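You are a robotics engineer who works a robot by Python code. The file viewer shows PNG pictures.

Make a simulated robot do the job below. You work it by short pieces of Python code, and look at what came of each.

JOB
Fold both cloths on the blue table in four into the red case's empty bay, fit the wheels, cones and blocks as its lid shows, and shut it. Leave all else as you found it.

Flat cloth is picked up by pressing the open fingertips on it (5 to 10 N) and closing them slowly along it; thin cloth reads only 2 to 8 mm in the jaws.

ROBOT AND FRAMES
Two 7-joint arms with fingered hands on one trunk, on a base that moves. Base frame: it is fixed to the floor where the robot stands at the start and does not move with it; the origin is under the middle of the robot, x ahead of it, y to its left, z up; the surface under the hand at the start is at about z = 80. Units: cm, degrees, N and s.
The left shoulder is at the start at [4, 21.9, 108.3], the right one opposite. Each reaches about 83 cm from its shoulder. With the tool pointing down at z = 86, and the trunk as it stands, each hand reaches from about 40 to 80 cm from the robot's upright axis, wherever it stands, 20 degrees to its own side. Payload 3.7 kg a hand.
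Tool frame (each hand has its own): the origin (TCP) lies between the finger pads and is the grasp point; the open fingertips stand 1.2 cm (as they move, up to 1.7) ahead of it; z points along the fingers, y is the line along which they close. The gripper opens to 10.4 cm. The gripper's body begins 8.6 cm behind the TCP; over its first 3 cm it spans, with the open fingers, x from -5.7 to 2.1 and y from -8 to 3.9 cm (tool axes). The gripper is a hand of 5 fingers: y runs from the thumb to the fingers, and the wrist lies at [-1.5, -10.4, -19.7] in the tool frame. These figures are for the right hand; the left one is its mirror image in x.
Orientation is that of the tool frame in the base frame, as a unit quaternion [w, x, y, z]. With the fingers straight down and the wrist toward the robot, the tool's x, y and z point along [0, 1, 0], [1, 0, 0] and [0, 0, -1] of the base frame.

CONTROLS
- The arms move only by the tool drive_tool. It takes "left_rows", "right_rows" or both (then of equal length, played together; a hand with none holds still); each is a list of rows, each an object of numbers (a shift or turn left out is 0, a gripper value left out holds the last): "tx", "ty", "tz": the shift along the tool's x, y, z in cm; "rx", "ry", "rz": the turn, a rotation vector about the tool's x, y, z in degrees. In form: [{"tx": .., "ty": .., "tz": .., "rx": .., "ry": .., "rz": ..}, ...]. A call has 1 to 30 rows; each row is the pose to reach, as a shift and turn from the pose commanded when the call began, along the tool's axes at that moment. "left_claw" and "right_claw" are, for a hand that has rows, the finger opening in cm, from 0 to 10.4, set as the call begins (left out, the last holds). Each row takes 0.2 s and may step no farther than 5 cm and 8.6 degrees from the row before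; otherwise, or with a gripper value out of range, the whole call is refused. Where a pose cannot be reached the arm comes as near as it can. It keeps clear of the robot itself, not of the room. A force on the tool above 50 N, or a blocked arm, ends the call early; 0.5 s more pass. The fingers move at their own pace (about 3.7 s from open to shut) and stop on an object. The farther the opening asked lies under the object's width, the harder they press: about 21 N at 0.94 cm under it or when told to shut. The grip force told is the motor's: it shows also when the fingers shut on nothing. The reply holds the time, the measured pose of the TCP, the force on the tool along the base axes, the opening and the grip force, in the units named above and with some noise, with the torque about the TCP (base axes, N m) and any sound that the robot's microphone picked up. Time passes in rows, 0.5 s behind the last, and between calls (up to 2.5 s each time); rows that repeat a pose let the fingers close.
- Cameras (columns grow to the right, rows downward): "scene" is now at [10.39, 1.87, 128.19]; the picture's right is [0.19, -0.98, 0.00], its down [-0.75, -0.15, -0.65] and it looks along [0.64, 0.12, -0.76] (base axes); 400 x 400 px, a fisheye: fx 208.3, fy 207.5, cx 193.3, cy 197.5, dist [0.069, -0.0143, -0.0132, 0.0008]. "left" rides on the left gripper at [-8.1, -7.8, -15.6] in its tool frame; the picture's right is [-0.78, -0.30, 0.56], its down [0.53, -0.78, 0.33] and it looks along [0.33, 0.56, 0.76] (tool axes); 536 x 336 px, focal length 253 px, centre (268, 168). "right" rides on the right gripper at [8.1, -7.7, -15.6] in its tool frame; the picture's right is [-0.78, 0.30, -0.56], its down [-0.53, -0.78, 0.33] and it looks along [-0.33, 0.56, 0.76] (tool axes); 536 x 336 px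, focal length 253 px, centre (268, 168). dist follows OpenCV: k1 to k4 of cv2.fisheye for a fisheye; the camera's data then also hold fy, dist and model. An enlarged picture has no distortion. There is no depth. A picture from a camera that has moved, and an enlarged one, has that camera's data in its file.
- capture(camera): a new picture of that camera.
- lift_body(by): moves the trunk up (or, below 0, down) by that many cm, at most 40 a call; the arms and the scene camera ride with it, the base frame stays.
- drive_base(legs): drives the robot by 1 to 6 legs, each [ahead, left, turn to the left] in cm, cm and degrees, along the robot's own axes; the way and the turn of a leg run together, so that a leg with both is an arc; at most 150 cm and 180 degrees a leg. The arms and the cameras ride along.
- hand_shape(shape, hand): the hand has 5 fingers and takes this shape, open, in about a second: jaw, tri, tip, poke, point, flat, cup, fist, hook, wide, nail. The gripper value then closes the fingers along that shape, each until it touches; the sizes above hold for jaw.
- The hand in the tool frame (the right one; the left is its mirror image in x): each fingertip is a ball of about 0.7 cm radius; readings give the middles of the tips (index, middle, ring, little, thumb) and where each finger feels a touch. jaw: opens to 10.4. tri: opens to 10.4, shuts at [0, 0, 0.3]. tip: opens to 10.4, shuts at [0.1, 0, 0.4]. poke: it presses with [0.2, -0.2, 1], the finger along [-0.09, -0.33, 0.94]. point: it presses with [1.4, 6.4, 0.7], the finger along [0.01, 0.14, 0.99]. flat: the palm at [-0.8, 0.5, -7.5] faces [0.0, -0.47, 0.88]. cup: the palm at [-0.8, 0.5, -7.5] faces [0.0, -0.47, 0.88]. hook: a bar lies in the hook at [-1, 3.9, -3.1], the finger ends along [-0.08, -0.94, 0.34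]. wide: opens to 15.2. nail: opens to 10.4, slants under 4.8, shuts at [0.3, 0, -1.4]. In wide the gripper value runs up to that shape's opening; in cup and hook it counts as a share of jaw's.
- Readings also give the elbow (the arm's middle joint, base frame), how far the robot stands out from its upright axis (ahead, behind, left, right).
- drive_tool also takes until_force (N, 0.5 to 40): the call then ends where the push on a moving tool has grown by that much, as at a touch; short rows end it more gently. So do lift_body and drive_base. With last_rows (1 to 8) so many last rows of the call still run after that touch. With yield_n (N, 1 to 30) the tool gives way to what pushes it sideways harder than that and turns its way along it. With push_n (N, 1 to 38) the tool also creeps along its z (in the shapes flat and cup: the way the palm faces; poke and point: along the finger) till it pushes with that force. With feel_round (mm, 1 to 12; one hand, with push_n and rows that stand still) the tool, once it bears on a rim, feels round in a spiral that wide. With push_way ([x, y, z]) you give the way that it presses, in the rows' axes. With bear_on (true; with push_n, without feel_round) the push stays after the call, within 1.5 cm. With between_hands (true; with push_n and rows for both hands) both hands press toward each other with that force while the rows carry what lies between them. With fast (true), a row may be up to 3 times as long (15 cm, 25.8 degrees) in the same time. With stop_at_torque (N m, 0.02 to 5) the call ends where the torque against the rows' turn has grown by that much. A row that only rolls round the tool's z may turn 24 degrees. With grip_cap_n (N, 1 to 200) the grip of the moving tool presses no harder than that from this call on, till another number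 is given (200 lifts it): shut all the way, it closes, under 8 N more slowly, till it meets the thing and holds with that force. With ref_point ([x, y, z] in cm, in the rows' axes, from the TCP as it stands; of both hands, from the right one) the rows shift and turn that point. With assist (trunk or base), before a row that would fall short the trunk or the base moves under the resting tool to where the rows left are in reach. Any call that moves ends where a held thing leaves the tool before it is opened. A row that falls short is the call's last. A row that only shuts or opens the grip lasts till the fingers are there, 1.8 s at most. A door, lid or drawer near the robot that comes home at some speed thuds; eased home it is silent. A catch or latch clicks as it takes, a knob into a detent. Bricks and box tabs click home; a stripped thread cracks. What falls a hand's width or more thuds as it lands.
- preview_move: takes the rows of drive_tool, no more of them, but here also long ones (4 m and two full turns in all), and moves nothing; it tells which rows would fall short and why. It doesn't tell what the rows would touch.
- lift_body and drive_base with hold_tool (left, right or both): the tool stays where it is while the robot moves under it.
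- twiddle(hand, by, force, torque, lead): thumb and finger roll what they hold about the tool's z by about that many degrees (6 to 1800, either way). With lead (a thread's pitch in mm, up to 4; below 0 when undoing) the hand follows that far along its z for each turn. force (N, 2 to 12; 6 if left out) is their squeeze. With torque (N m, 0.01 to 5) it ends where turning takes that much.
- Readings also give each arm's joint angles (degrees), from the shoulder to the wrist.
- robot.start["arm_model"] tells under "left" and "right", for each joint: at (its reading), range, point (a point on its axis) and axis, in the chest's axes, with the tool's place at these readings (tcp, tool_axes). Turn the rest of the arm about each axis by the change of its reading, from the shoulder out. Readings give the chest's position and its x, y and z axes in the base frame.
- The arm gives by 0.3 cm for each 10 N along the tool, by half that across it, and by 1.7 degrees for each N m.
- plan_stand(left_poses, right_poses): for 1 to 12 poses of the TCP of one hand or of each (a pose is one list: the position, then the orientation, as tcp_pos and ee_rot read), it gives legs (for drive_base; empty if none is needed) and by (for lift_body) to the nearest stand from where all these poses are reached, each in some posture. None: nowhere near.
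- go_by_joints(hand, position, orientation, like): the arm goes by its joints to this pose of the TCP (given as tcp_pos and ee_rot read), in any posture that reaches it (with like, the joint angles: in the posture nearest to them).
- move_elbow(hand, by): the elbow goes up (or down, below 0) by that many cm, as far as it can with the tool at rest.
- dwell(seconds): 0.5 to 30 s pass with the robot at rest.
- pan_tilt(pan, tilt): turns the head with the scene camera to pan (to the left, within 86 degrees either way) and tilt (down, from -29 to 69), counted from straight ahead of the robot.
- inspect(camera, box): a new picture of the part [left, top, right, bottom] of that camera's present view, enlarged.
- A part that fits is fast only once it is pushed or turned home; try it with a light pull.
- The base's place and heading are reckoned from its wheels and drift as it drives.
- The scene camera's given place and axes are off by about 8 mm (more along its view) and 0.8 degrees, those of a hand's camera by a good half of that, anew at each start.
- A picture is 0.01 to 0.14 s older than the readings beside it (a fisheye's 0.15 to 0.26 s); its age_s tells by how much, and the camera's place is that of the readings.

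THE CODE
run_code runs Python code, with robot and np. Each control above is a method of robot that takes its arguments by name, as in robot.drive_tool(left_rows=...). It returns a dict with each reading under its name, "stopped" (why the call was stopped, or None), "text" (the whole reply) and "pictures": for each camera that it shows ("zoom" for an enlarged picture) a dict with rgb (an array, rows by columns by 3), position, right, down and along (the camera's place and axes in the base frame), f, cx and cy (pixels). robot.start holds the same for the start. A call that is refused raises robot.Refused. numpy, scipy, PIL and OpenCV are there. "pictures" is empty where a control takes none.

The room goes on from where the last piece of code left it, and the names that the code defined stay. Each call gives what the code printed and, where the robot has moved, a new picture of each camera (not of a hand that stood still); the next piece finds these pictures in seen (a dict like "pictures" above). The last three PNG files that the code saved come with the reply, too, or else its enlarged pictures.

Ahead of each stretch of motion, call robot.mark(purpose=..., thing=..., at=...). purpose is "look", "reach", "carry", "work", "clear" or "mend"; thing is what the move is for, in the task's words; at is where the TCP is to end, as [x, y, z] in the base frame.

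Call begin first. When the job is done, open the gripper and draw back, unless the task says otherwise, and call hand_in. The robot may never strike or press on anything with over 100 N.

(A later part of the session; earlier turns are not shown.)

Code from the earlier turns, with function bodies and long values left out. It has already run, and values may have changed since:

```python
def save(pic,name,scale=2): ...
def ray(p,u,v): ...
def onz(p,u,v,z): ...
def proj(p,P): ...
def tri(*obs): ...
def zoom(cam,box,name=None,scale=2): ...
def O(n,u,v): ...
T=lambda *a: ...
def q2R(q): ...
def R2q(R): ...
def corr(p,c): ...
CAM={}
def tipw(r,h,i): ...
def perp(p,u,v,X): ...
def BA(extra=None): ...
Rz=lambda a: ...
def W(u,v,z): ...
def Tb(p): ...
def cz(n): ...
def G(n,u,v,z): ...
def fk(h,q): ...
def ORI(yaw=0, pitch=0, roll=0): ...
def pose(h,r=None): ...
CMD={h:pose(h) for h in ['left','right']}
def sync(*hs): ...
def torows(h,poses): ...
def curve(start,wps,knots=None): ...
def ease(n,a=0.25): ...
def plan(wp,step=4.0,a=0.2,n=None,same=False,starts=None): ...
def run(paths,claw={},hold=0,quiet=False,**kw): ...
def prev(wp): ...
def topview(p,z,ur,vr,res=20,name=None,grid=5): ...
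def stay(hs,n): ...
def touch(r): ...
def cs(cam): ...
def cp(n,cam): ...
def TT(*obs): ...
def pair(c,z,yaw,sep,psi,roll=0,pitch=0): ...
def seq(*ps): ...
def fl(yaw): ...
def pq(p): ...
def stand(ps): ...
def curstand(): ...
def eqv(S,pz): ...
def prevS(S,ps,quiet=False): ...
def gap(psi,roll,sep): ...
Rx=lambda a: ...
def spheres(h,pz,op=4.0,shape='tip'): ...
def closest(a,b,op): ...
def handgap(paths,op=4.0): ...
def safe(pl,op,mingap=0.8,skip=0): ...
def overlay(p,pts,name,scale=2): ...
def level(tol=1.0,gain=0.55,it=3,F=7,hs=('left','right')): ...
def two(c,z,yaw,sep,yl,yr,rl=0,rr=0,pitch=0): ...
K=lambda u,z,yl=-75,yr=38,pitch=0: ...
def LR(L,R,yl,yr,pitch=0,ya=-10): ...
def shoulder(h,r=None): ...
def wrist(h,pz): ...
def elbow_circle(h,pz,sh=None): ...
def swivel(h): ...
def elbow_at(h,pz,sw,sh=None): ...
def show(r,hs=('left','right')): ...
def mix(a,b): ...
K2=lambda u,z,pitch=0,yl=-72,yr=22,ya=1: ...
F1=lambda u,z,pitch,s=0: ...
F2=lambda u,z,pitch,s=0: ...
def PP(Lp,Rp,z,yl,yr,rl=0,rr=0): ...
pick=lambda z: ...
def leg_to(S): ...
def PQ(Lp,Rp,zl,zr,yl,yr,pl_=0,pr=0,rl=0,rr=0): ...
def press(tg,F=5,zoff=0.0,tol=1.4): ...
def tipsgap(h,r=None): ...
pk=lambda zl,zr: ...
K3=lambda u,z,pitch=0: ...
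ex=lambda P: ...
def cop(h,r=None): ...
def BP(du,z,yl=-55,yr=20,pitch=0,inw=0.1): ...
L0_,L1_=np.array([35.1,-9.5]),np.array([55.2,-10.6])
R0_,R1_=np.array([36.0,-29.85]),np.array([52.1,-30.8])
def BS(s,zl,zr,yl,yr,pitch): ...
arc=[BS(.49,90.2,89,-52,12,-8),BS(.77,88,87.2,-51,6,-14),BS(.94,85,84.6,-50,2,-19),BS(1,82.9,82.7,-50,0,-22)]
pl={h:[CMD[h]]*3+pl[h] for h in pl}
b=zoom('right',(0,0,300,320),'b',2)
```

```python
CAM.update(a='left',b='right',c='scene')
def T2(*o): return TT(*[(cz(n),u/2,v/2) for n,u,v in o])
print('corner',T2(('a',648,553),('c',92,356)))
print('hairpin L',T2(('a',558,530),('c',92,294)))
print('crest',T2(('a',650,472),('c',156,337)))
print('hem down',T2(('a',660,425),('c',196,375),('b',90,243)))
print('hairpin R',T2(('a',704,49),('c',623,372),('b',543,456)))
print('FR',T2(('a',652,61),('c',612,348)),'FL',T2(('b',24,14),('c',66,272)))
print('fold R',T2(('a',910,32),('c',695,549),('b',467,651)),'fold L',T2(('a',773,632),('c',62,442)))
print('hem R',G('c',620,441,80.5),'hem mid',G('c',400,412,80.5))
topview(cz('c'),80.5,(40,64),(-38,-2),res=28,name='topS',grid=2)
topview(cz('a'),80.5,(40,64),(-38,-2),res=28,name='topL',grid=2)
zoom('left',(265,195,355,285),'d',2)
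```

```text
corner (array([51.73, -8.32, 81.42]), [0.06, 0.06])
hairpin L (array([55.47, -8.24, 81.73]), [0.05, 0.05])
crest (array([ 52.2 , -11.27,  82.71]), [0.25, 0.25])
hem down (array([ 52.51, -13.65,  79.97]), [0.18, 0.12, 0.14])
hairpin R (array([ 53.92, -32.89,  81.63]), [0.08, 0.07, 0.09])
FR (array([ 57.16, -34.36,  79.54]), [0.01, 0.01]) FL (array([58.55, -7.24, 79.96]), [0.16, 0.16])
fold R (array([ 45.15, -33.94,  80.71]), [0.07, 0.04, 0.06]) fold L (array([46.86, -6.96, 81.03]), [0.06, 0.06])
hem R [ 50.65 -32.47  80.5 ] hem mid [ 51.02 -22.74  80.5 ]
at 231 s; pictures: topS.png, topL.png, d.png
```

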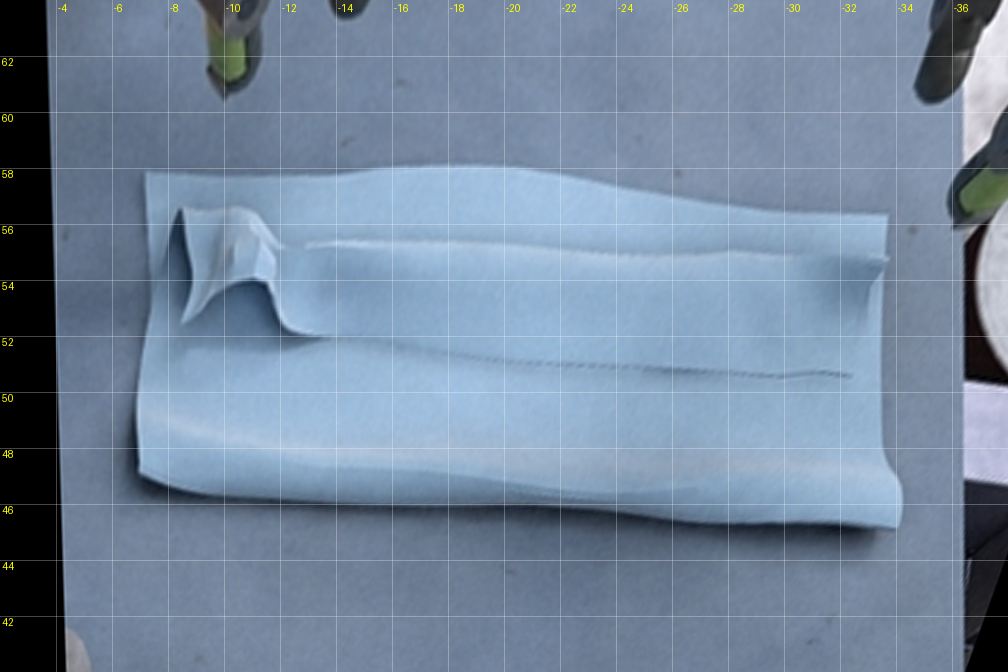

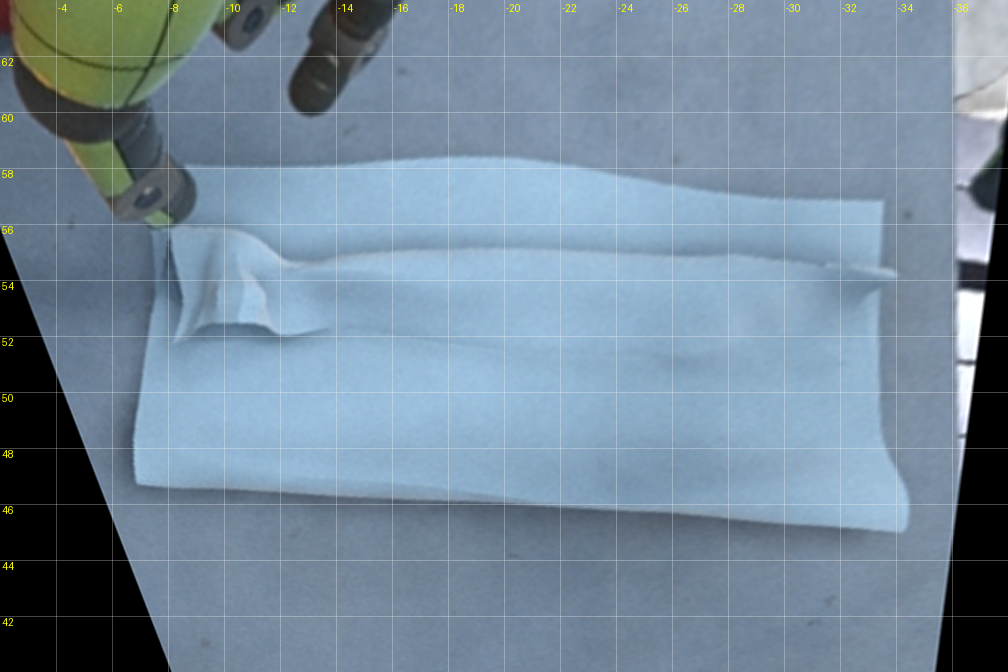

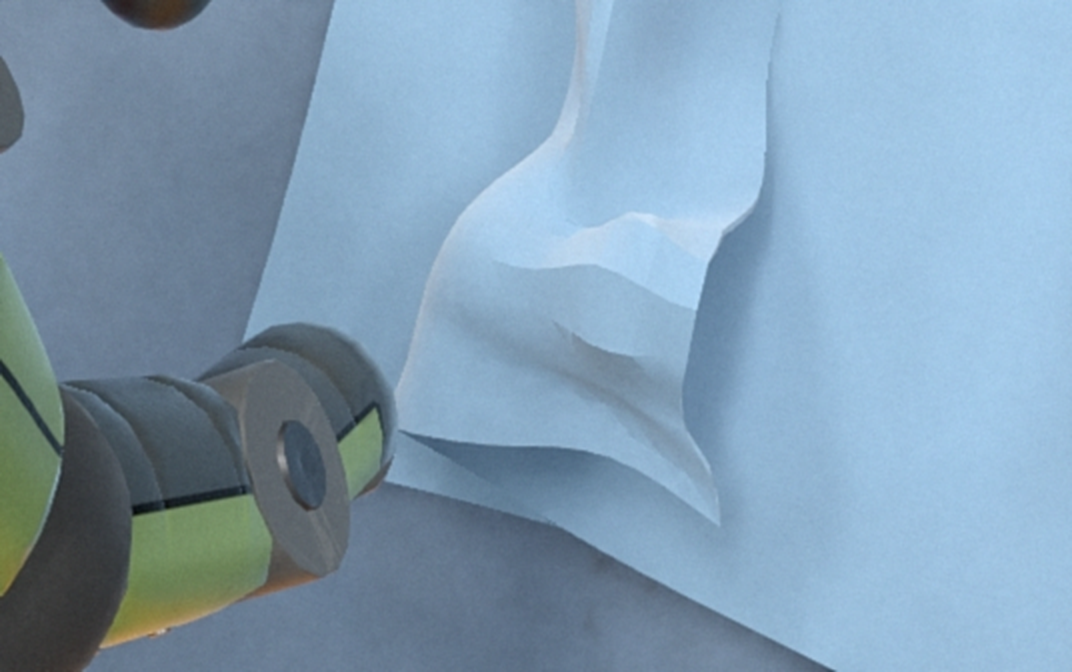

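```python
g=(W(53.6,-10.6,82.8),ORI(-22,20)); g0=(W(52.9,-10.3,85.3),ORI(-24,17))
pl=plan({'left':[g0,g]},step=2.0); print(len(pl['left']),safe(pl,4.0))
C_,rr=spheres('left',g,4.0); print([(Tb(c).round(1).tolist(),r_) for c,r_ in zip(C_,rr)][:16])
print('swivel',swivel('left'),elbow_at('left',g,swivel('left')))
```

```text
gap min 8.59
every row is in reach
7 True
[([37.8, -13.4, 95.5], np.float64(2.1)), ([38.6, -8.8, 96.6], np.float64(1.3)), ([56.1, -11.6, 83.4], np.float64(0.75)), ([55.4, -12.1, 85.4], np.float64(0.95)), ([54.1, -12.2, 88.2], np.float64(1.0)), ([51.7, -11.1, 91.4], np.float64(1.4)), ([51.3, -9.7, 81.6], np.float64(0.85)), ([49.7, -9.1, 83.0], np.float64(1.1)), ([48.5, -8.8, 85.7], np.float64(1.2)), ([47.0, -8.6, 88.3], np.float64(1.7)), ([52.7, -5.5, 91.7], np.float64(1.4)), ([52.8, -8.6, 92.2], np.float64(1.6)), ([48.3, -4.4, 92.4], np.float64(2.0)), ([45.9, -7.5, 92.5], np.float64(2.2)), ([43.2, -4.8, 94.8], np.float64(3.5)), ([38.9, -3.0, 97.8], np.float64(4.5))]
swivel 59.94312203480213 [35.51 25.48 91.63]
at 231 s; pictures: scene
```

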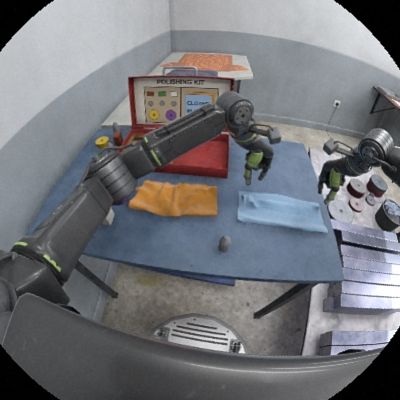

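```python
robot.mark(purpose='mend',thing='blue cloth',at=list(g[0]))
r=run(pl,claw={'left':4.0})
print([Tb(tipw(r,'left',i)).round(2) for i in (0,4)])
zoom('left',(210,150,360,300),'a',2); zoom('scene',(225,170,295,240),'c',2)
```

```text
t 232.6 stopped None []
  left T [ 53.69 -10.62  82.4 ] F [-0.07  0.63 -0.4 ] open 4.06 grip 0.0 q [57.1, 13.9, -76.0, 105.5, 8.6, -76.8, 65.6] elb [35.75 25.88 92.2 ]
[array([ 56.25, -11.64,  82.91]), array([51.4 , -9.64, 81.09])]
at 233 s; pictures: scene, left, a.png, c.png
```

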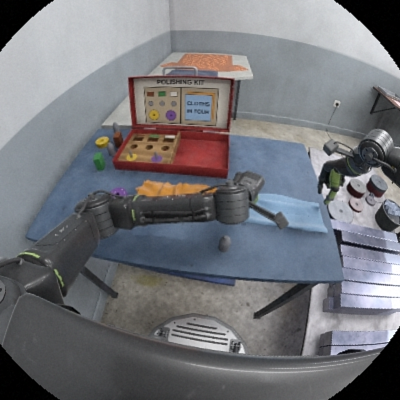

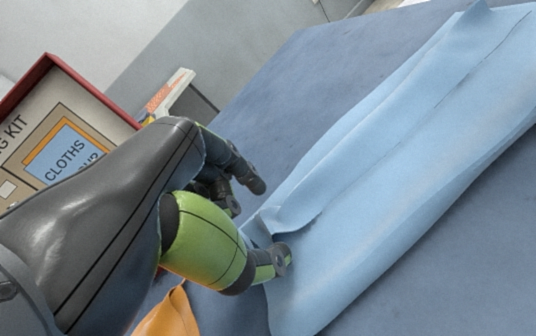

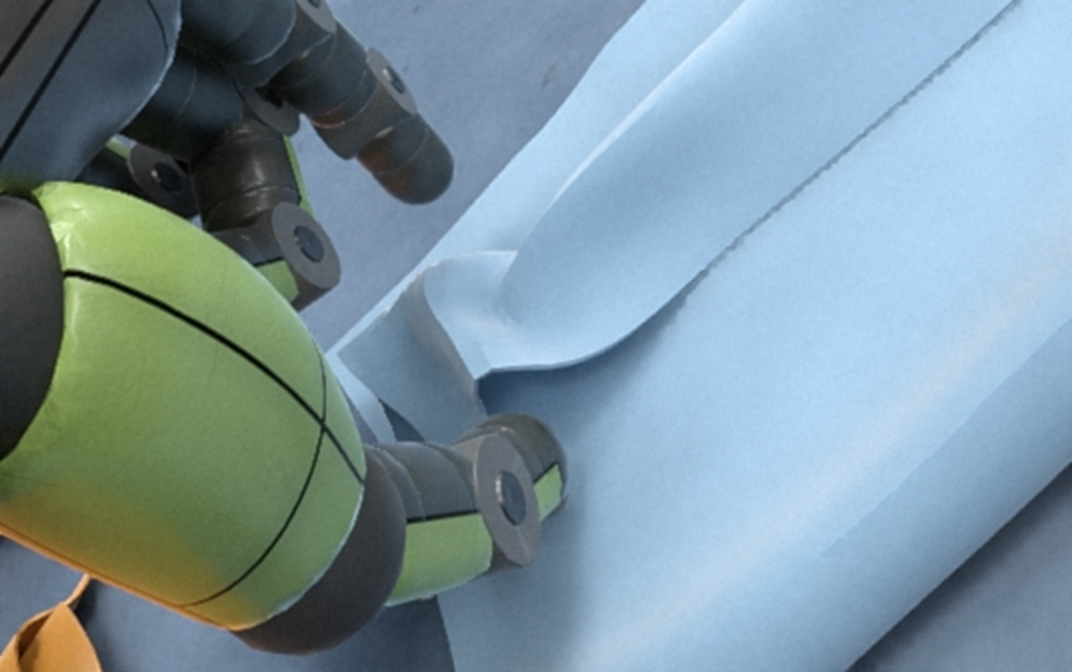

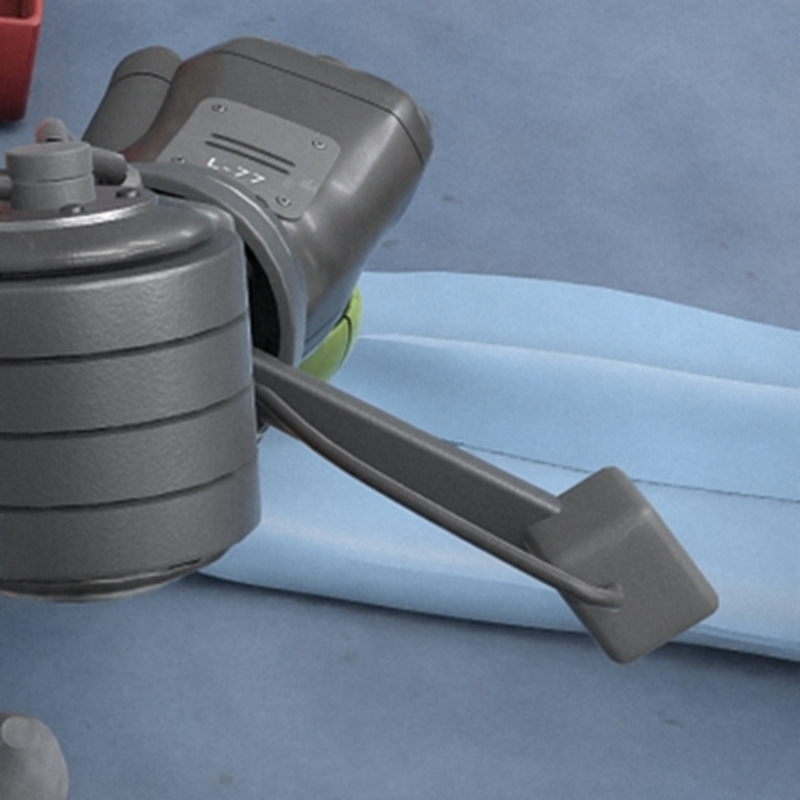

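```python
r=run(stay(['left'],2),claw={'left':0}); print(tipsgap('left'))
zoom('left',(210,150,360,300),'a',2)
```

```text
t 235.5 stopped None []
  left T [ 53.66 -10.63  82.37] F [-0.04  0.73 -0.4 ] open 0.0 grip 21.5 q [57.1, 13.9, -76.0, 105.5, 8.6, -76.8, 65.5] elb [35.75 25.88 92.2 ]
1.41
at 235 s; pictures: scene, left, a.png
```

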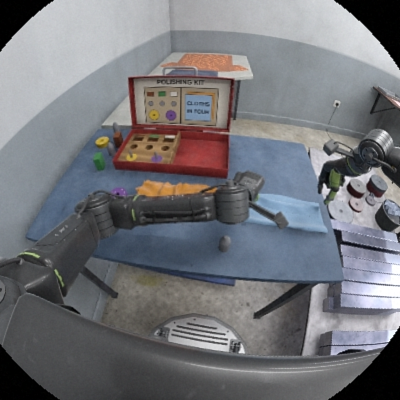

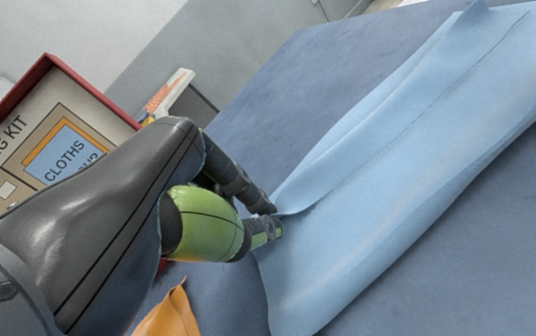

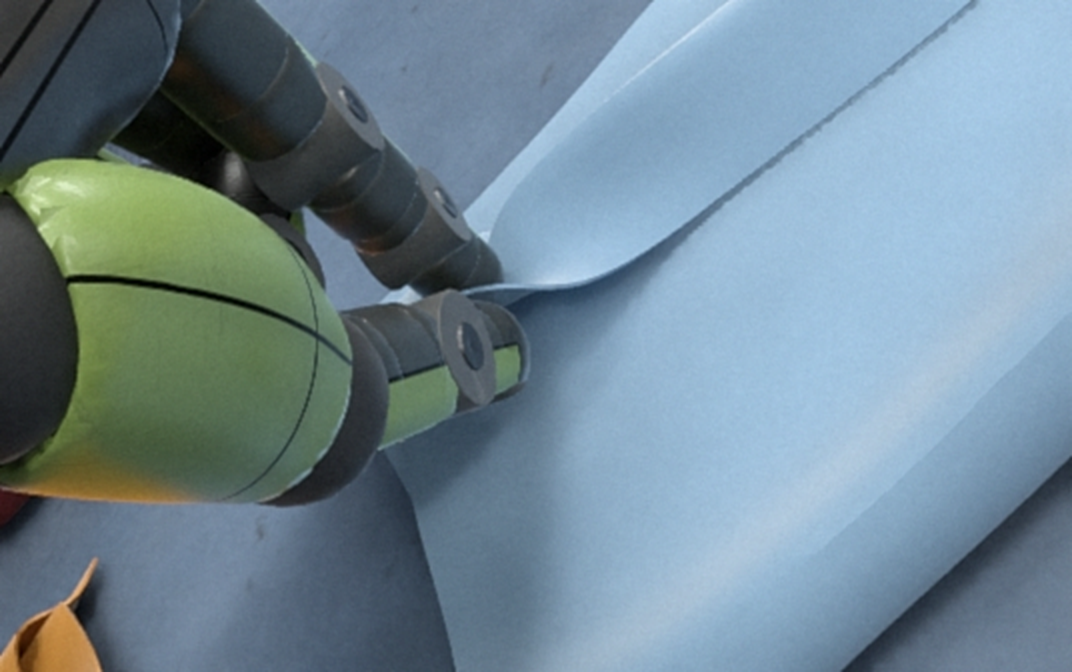

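```python
w1=(W(54.6,-10.9,85.6),ORI(-32,8)); w2=(W(57.2,-10.9,85.6),ORI(-45,-10))
pl=plan({'left':[w1,w2]},step=1.2); print(len(pl['left']))
robot.mark(purpose='mend',thing='blue cloth',at=list(w2[0]))
if safe(pl,0.5):
    r=run(pl); print(tipsgap('left'))
    zoom('scene',(228,170,338,250),'c',2); zoom('right',(0,0,300,320),'b',2)
```

```text
9
gap min 5.98
every row is in reach
t 237.7 stopped None []
  left T [ 57.3  -10.91  85.17] F [ 0.33 -0.38  0.2 ] open 0.0 grip 21.1 q [73.9, 4.1, -68.5, 71.6, 59.0, -78.0, 19.7] elb [ 39.63  20.3  100.6 ]
1.41
at 238 s; pictures: scene, left, c.png, b.png
```

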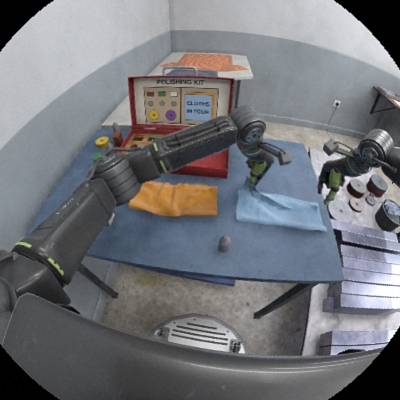

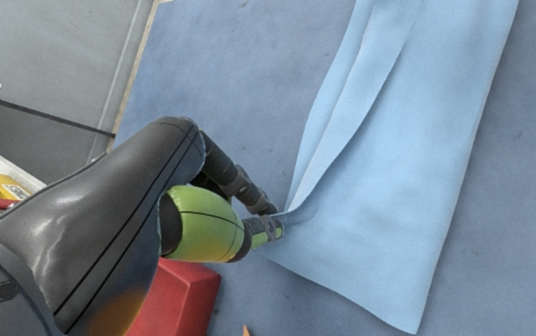

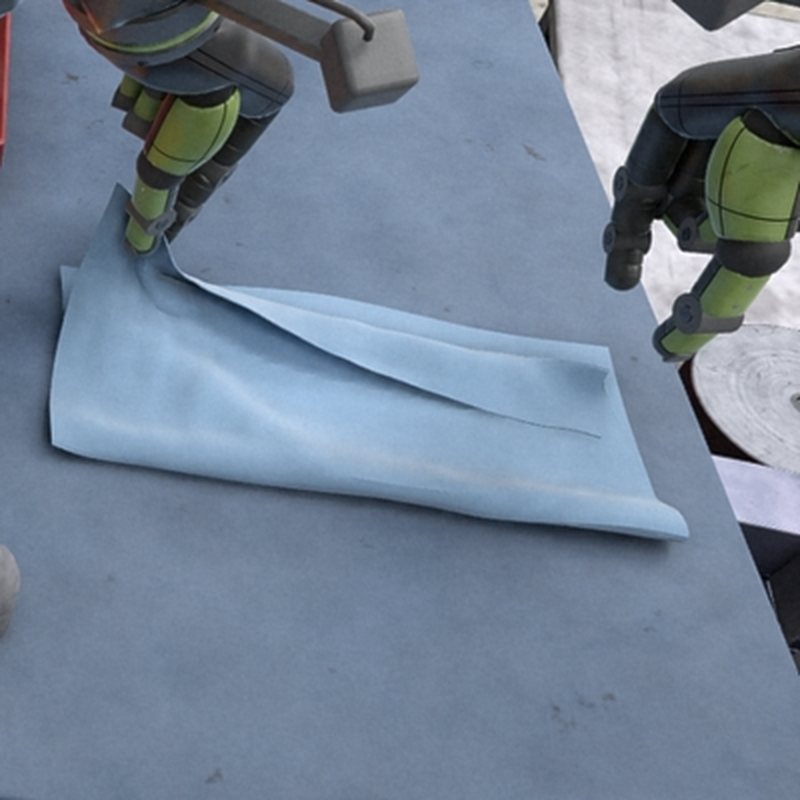

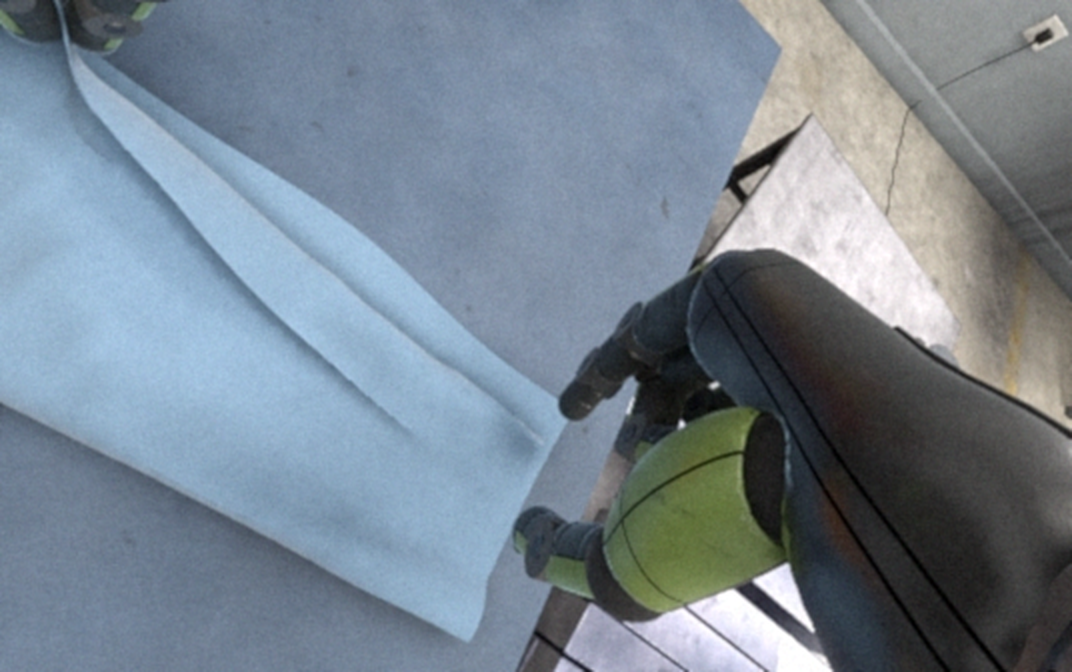

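```python
def curve3(pa,A,pb,B,zr=(79.5,87)):
    B=np.array(B,float); t=np.linspace(0,len(B)-1,400); Bd=np.c_[np.interp(t,range(len(B)),B[:,0]),np.interp(t,range(len(B)),B[:,1])]
    out=[]
    for u,v in A:
        best=min(((np.linalg.norm(Bd-proj(pb,onz(pa,u,v,z)),axis=1).min(),z) for z in np.arange(*zr,0.05)))
        out.append(np.r_[Tb(onz(pa,u,v,best[1])),best[0]].round(1))
    return np.array(out)
A=np.array([(180,275),(215,294),(260,316),(310,342),(360,364),(410,385),(470,405),(530,422),(600,437)])/2
print(curve3(cz('c'),A,cs('left'),[(283,213),(300,205),(320,182),(345,145),(370,108),(392,68),(408,35),(420,10),(425,0)]))
print(curve3(cz('c'),A,cz('b'),np.array([(68,50),(80,95),(115,140),(160,185),(210,245),(260,300),(310,345),(360,388),(410,428),(470,470)])/2))
topview(cz('c'),80.6,(40,64),(-38,-2),res=28,name='topS',grid=2)
```

```text
[[ 55.9 -12.3  83.2   0.2]
 [ 55.1 -13.9  83.    0.2]
 [ 54.5 -16.2  82.4   0.2]
 [ 53.9 -18.7  81.6   0.2]
 [ 53.2 -21.1  81.1   0.2]
 [ 52.8 -23.6  80.4   0.2]
 [ 52.3 -26.4  79.9   0.1]
 [ 51.9 -29.2  79.7   0.3]
 [ 51.6 -32.4  79.5  11.1]]
[[ 55.9 -12.3  83.3   0.4]
 [ 55.3 -14.   82.8   0.4]
 [ 54.6 -16.2  82.3   0.1]
 [ 53.8 -18.6  81.7   0.3]
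 [ 53.2 -21.1  81.1   0.3]
 [ 52.8 -23.6  80.4   0.3]
 [ 52.4 -26.5  79.9   0.1]
 [ 52.  -29.3  79.5   0.5]
 [ 51.3 -32.2  79.8  17.7]]
at 238 s; pictures: topS.png
```

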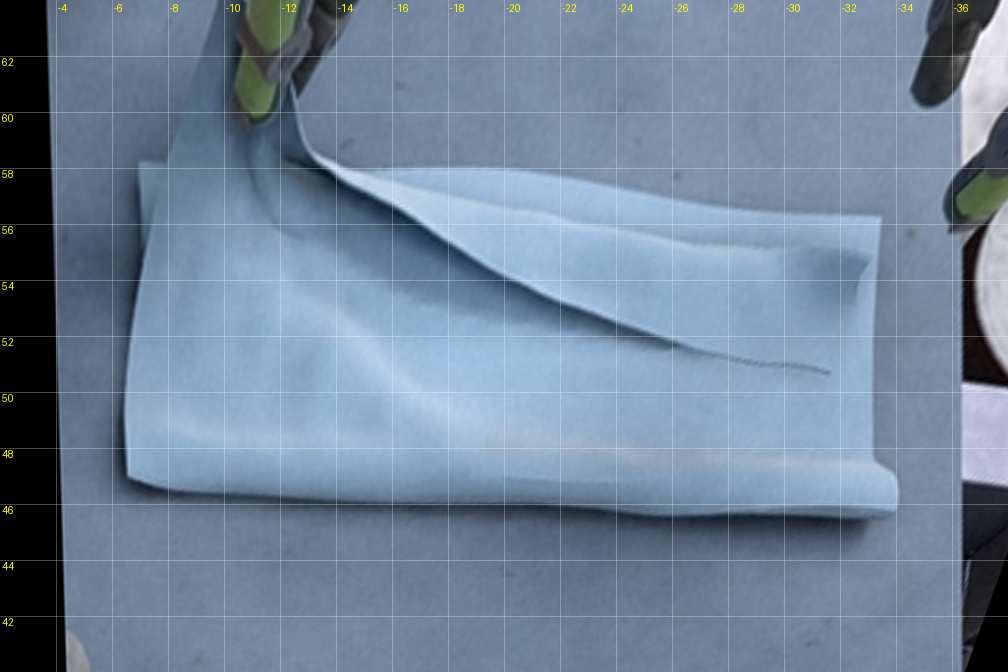

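```python
def byball(ball,R,op,which='thumb'):
    k=op/2+0.78; off=np.array([0,-k,0.3]) if which=='thumb' else np.array([0,k,0.38])
    return (W(*ball)-R@off,R)
Rr=ORI(10,26,4)
e0=byball((49.8,-21,85),ORI(8,16,3),3.0); e1=byball((50.8,-18.8,81.7),Rr,3.0); e2=byball((53.9,-19.2,81.45),Rr,3.0)
pl=plan({'right':[e0,e1,e2]},step=2.2); print(len(pl['right']),safe(pl,3.0))
print(handgap({'left':[CMD['left']]*len(pl['right']),'right':pl['right']},3.0))
print(closest(CMD['left'],e2,3.0))
C_,rr=spheres('right',e1,3.0); print([(Tb(c).round(1).tolist(),float(r_)) for c,r_ in zip(C_,rr)][:16])
print(Tb(wrist('left',CMD['left'])))
```

```text
gap min 2.91
every row is in reach
10 True
[5.42 4.01 2.97 2.99 3.9  5.33 5.14 4.52 3.44 2.91]
(np.float64(2.91), np.int64(4), np.int64(4), array([ 58.67, -14.21,  89.78]), array([ 55.86, -17.89,  88.15]))
[([36.6, -13.9, 94.7], 2.1), ([36.4, -18.6, 95.4], 1.3), ([54.8, -18.1, 83.6], 0.75), ([54.1, -17.7, 85.6], 0.95), ([52.8, -17.5, 88.4], 1.0), ([50.2, -18.3, 91.4], 1.4), ([50.9, -18.8, 81.7], 0.85), ([49.1, -19.1, 83.0], 1.1), ([47.3, -19.5, 85.4], 1.2), ([45.4, -19.7, 87.7], 1.7), ([50.1, -24.1, 91.3], 1.4), ([50.7, -21.1, 92.0], 1.6), ([45.6, -24.4, 91.5], 2.0), ([43.7, -20.9, 91.8], 2.2), ([40.4, -23.3, 93.5], 3.5), ([35.5, -24.4, 96.0], 4.5)]
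[ 53.44  -5.02 106.81]
at 238 s; pictures: scene
```

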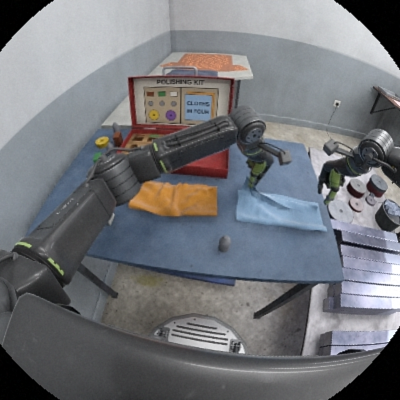

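```python
robot.mark(purpose='mend',thing='blue cloth',at=list(e2[0]))
r=run(pl,claw={'right':3.0},until_force=4)
print([Tb(tipw(r,'right',i)).round(2) for i in (0,4)])
zoom('right',(180,130,350,300),'b',2); zoom('left',(240,60,440,260),'a',2)
```

```text
t 246.7 stopped None []
  right T [ 55.82 -18.9   82.28] F [ 0.07 -0.63  0.3 ] open 2.84 grip 0.0 q [21.8, 37.9, -29.7, 118.5, -161.8, 56.3, -146.0] elb [ 16.61 -41.46  85.6 ]
[array([ 58.  , -18.52,  82.87]), array([ 53.88, -19.26,  80.99])]
at 247 s; pictures: scene, right, b.png, a.png
```

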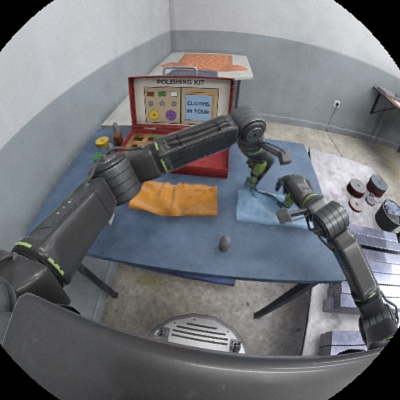

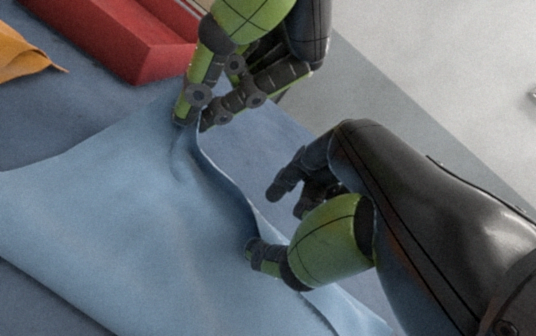

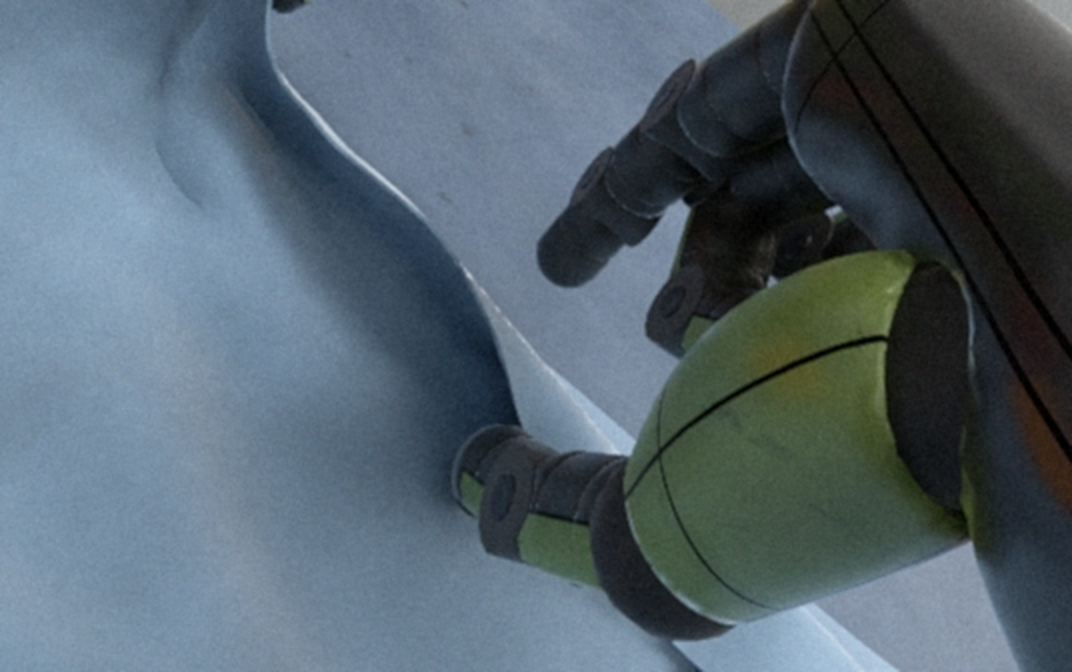

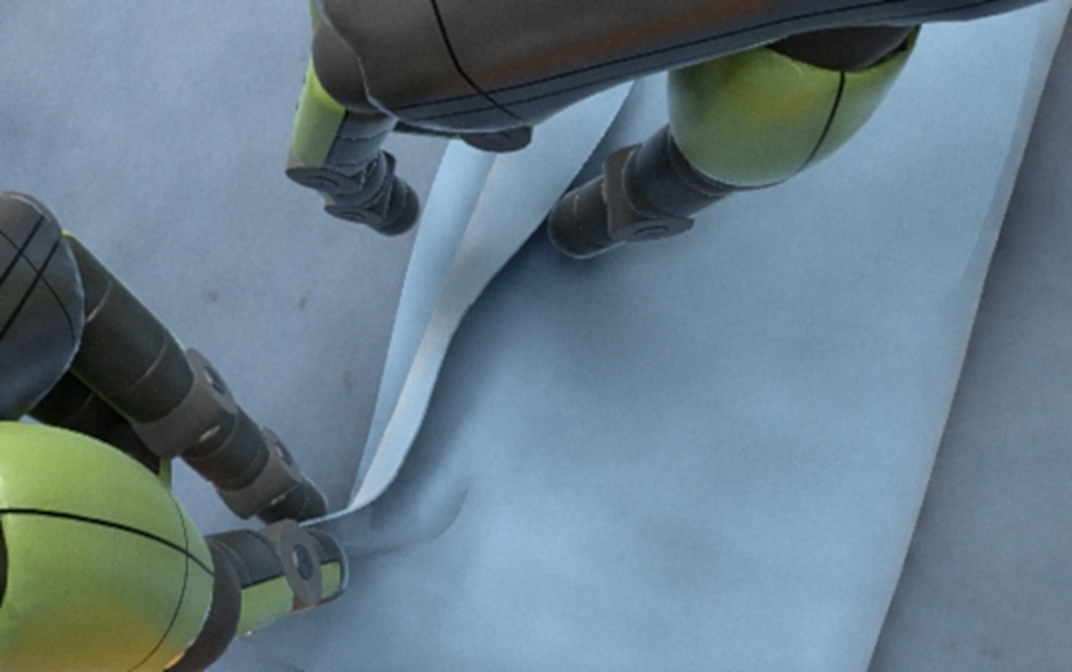

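```python
zoom('left',(315,85,405,155),'a',2); zoom('scene',(255,178,335,232),'c',2); zoom('right',(215,200,400,336),'b',2)
```

```text
at 247 s; pictures: a.png, c.png, b.png
```

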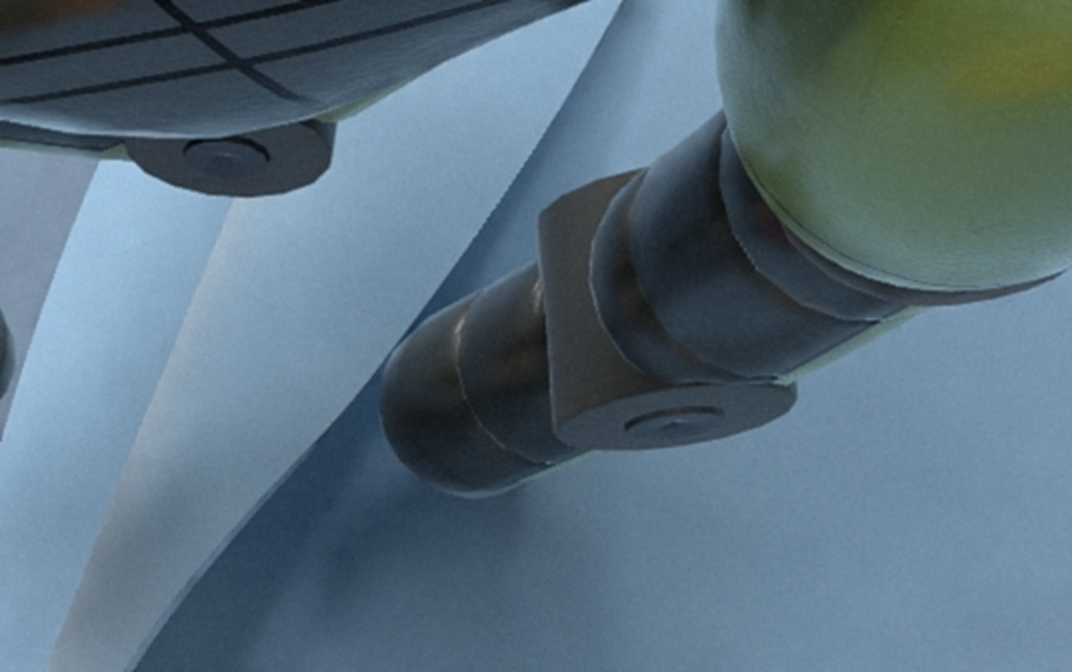

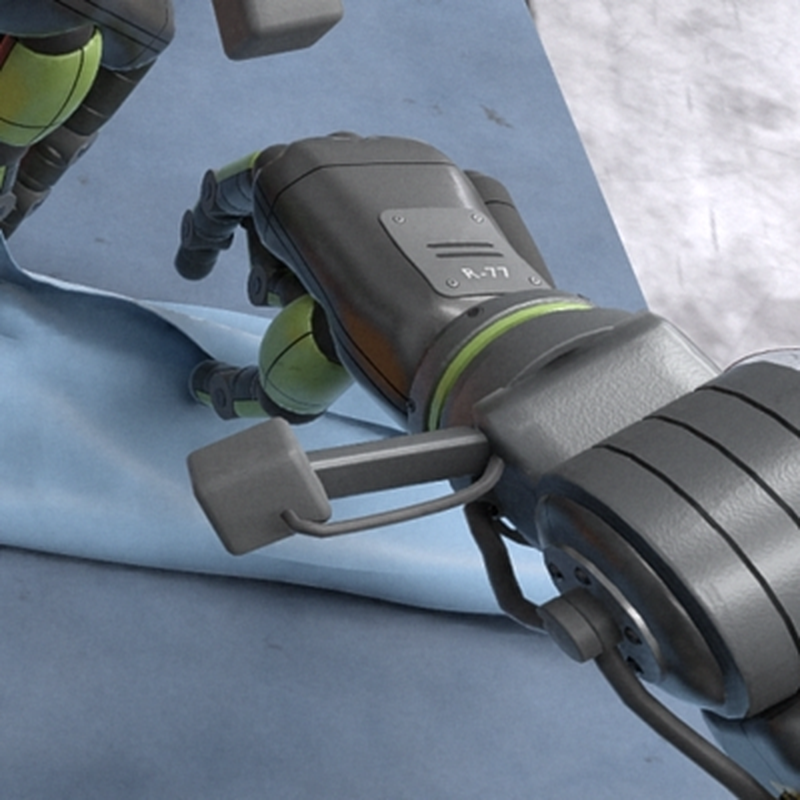

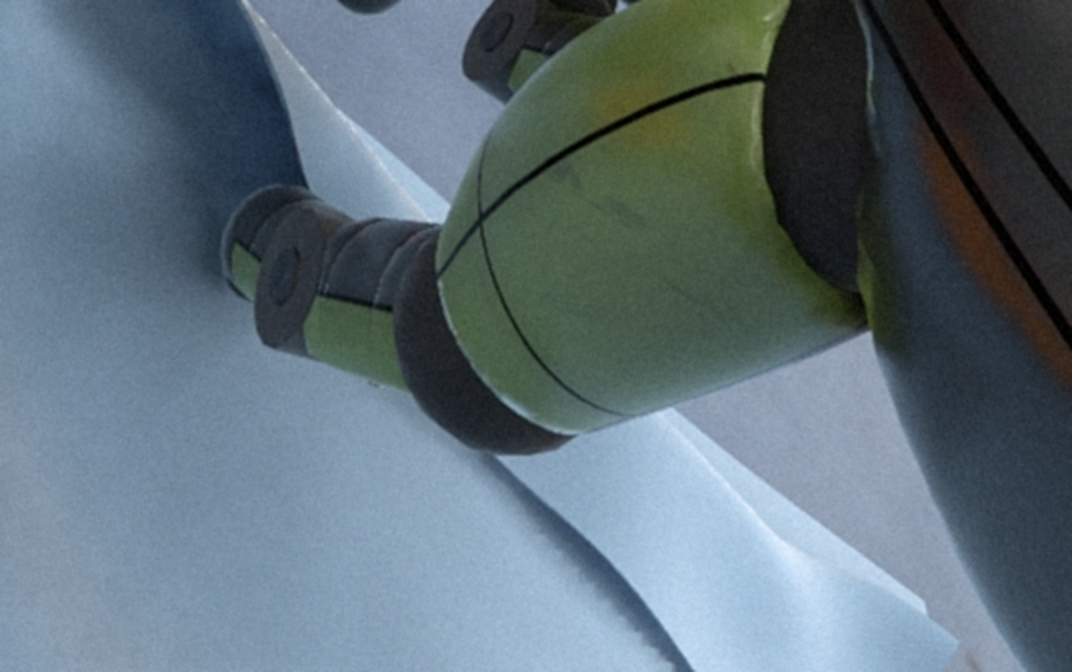

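```python
t1=(W(55.6,-19.6,82.15),Rr)
r=run(plan({'right':[t1]},n=4),claw={'right':0.7}); print(tipsgap('right'),[Tb(tipw(r,'right',i)).round(2) for i in (0,4)])
zoom('left',(270,60,430,220),'a',2); zoom('right',(180,130,400,336),'b',2)
```

```text
t 247.9 stopped None []
  right T [ 55.64 -19.66  81.74] F [ 0.15 -0.24  0.5 ] open 0.7 grip 4.3 q [20.6, 39.2, -29.2, 118.3, -161.2, 54.5, -146.0] elb [ 16.   -41.95  85.8 ]
1.4 [array([ 56.08, -19.34,  81.71]), array([ 54.83, -19.63,  81.13])]
at 248 s; pictures: scene, right, a.png, b.png
```

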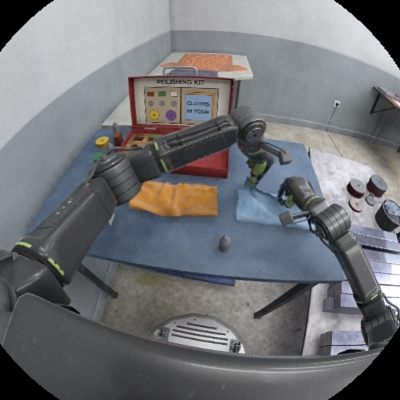

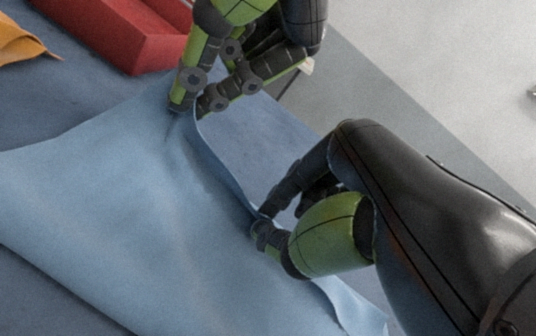

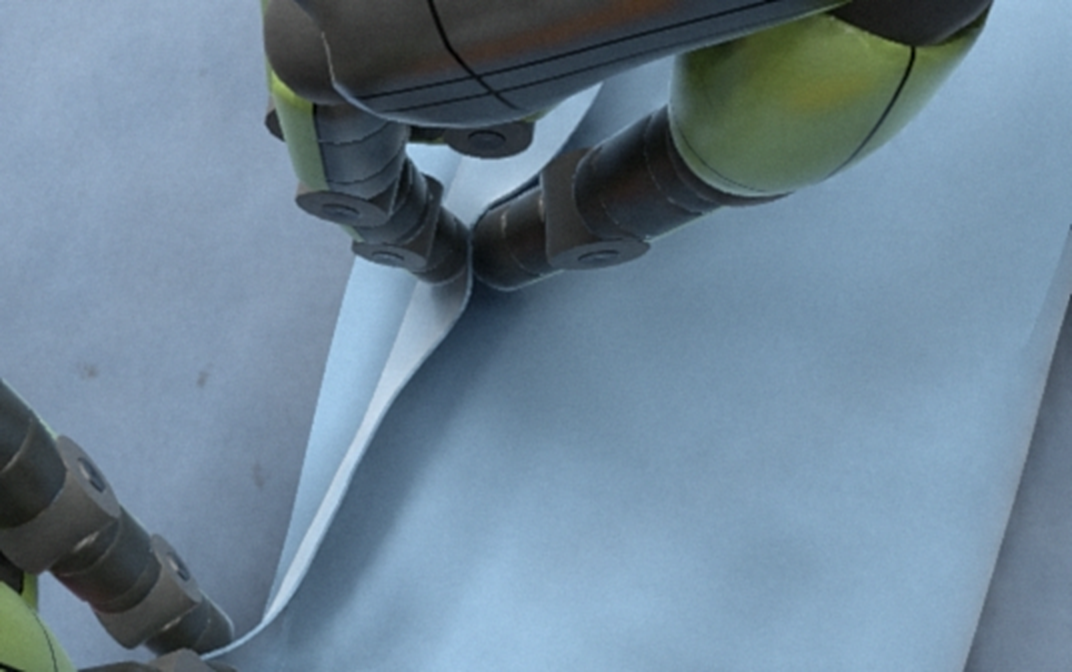

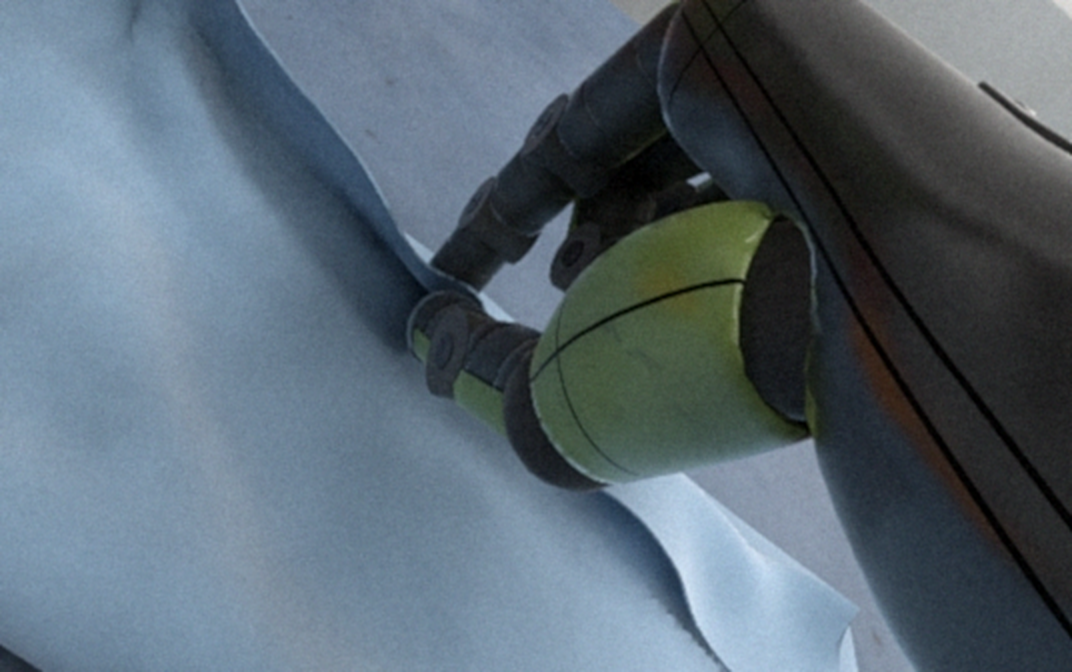

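```python
tr=[(W(56.3,-19.9,83.6),ORI(10,20,4)),(W(58.0,-20.1,83.6),ORI(10,10,4))]
tl=[(W(57.3,-10.9,84.8),ORI(-45,-11)),(W(57.3,-10.9,84.0),ORI(-45,-12))]
pl=plan({'left':tl,'right':tr},same=True,step=0.9); print(len(pl['left']))
if safe(pl,0.5):
    robot.mark(purpose='mend',thing='blue cloth',at=list(tr[-1][0]))
    r=run(pl,claw={'right':0.0}); print(tipsgap('right'))
    zoom('left',(240,0,500,260),'a',2); zoom('right',(150,100,400,336),'b',2)
```

```text
7
gap [ 4.1  3.6  3.4  2.9  1.5  0.2 -0.3]
every row is in reach
at 248 s; pictures: scene
```

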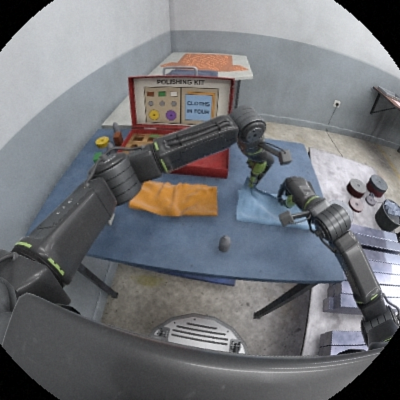

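```python
tr=[(W(56.3,-19.9,83.5),ORI(11,24,5)),(W(58.2,-20.1,83.5),ORI(12,22,7))]
tl=[(W(57.3,-10.9,84.9),ORI(-45,-11)),(W(57.3,-10.9,84.2),ORI(-45,-12))]
pl=plan({'left':tl,'right':tr},same=True,step=0.9); print(len(pl['left']))
if safe(pl,0.5):
    robot.mark(purpose='mend',thing='blue cloth',at=list(tr[-1][0]))
    r=run(pl,claw={'right':0.0}); print(tipsgap('right'))
    zoom('left',(240,0,500,260),'a',2); zoom('right',(150,100,400,336),'b',2)
```

```text
6
gap [4.1 3.8 3.7 3.6 3.5 3.5]
every row is in reach
t 249.5 stopped None []
  left T [ 57.4  -10.99  83.8 ] F [ 0.59 -1.97  0.2 ] open 0.0 grip 21.1 q [73.6, 2.8, -69.7, 68.9, 58.9, -77.6, 18.9] elb [ 39.58  19.6  100.41]
  right T [ 58.27 -20.13  83.03] F [0.08 0.8  0.2 ] open 0.23 grip 20.9 q [29.8, 40.4, -31.1, 110.8, -146.6, 55.0, -151.8] elb [ 19.22 -42.67  88.11]
1.1
at 250 s; pictures: scene, right, left, a.png, b.png
```

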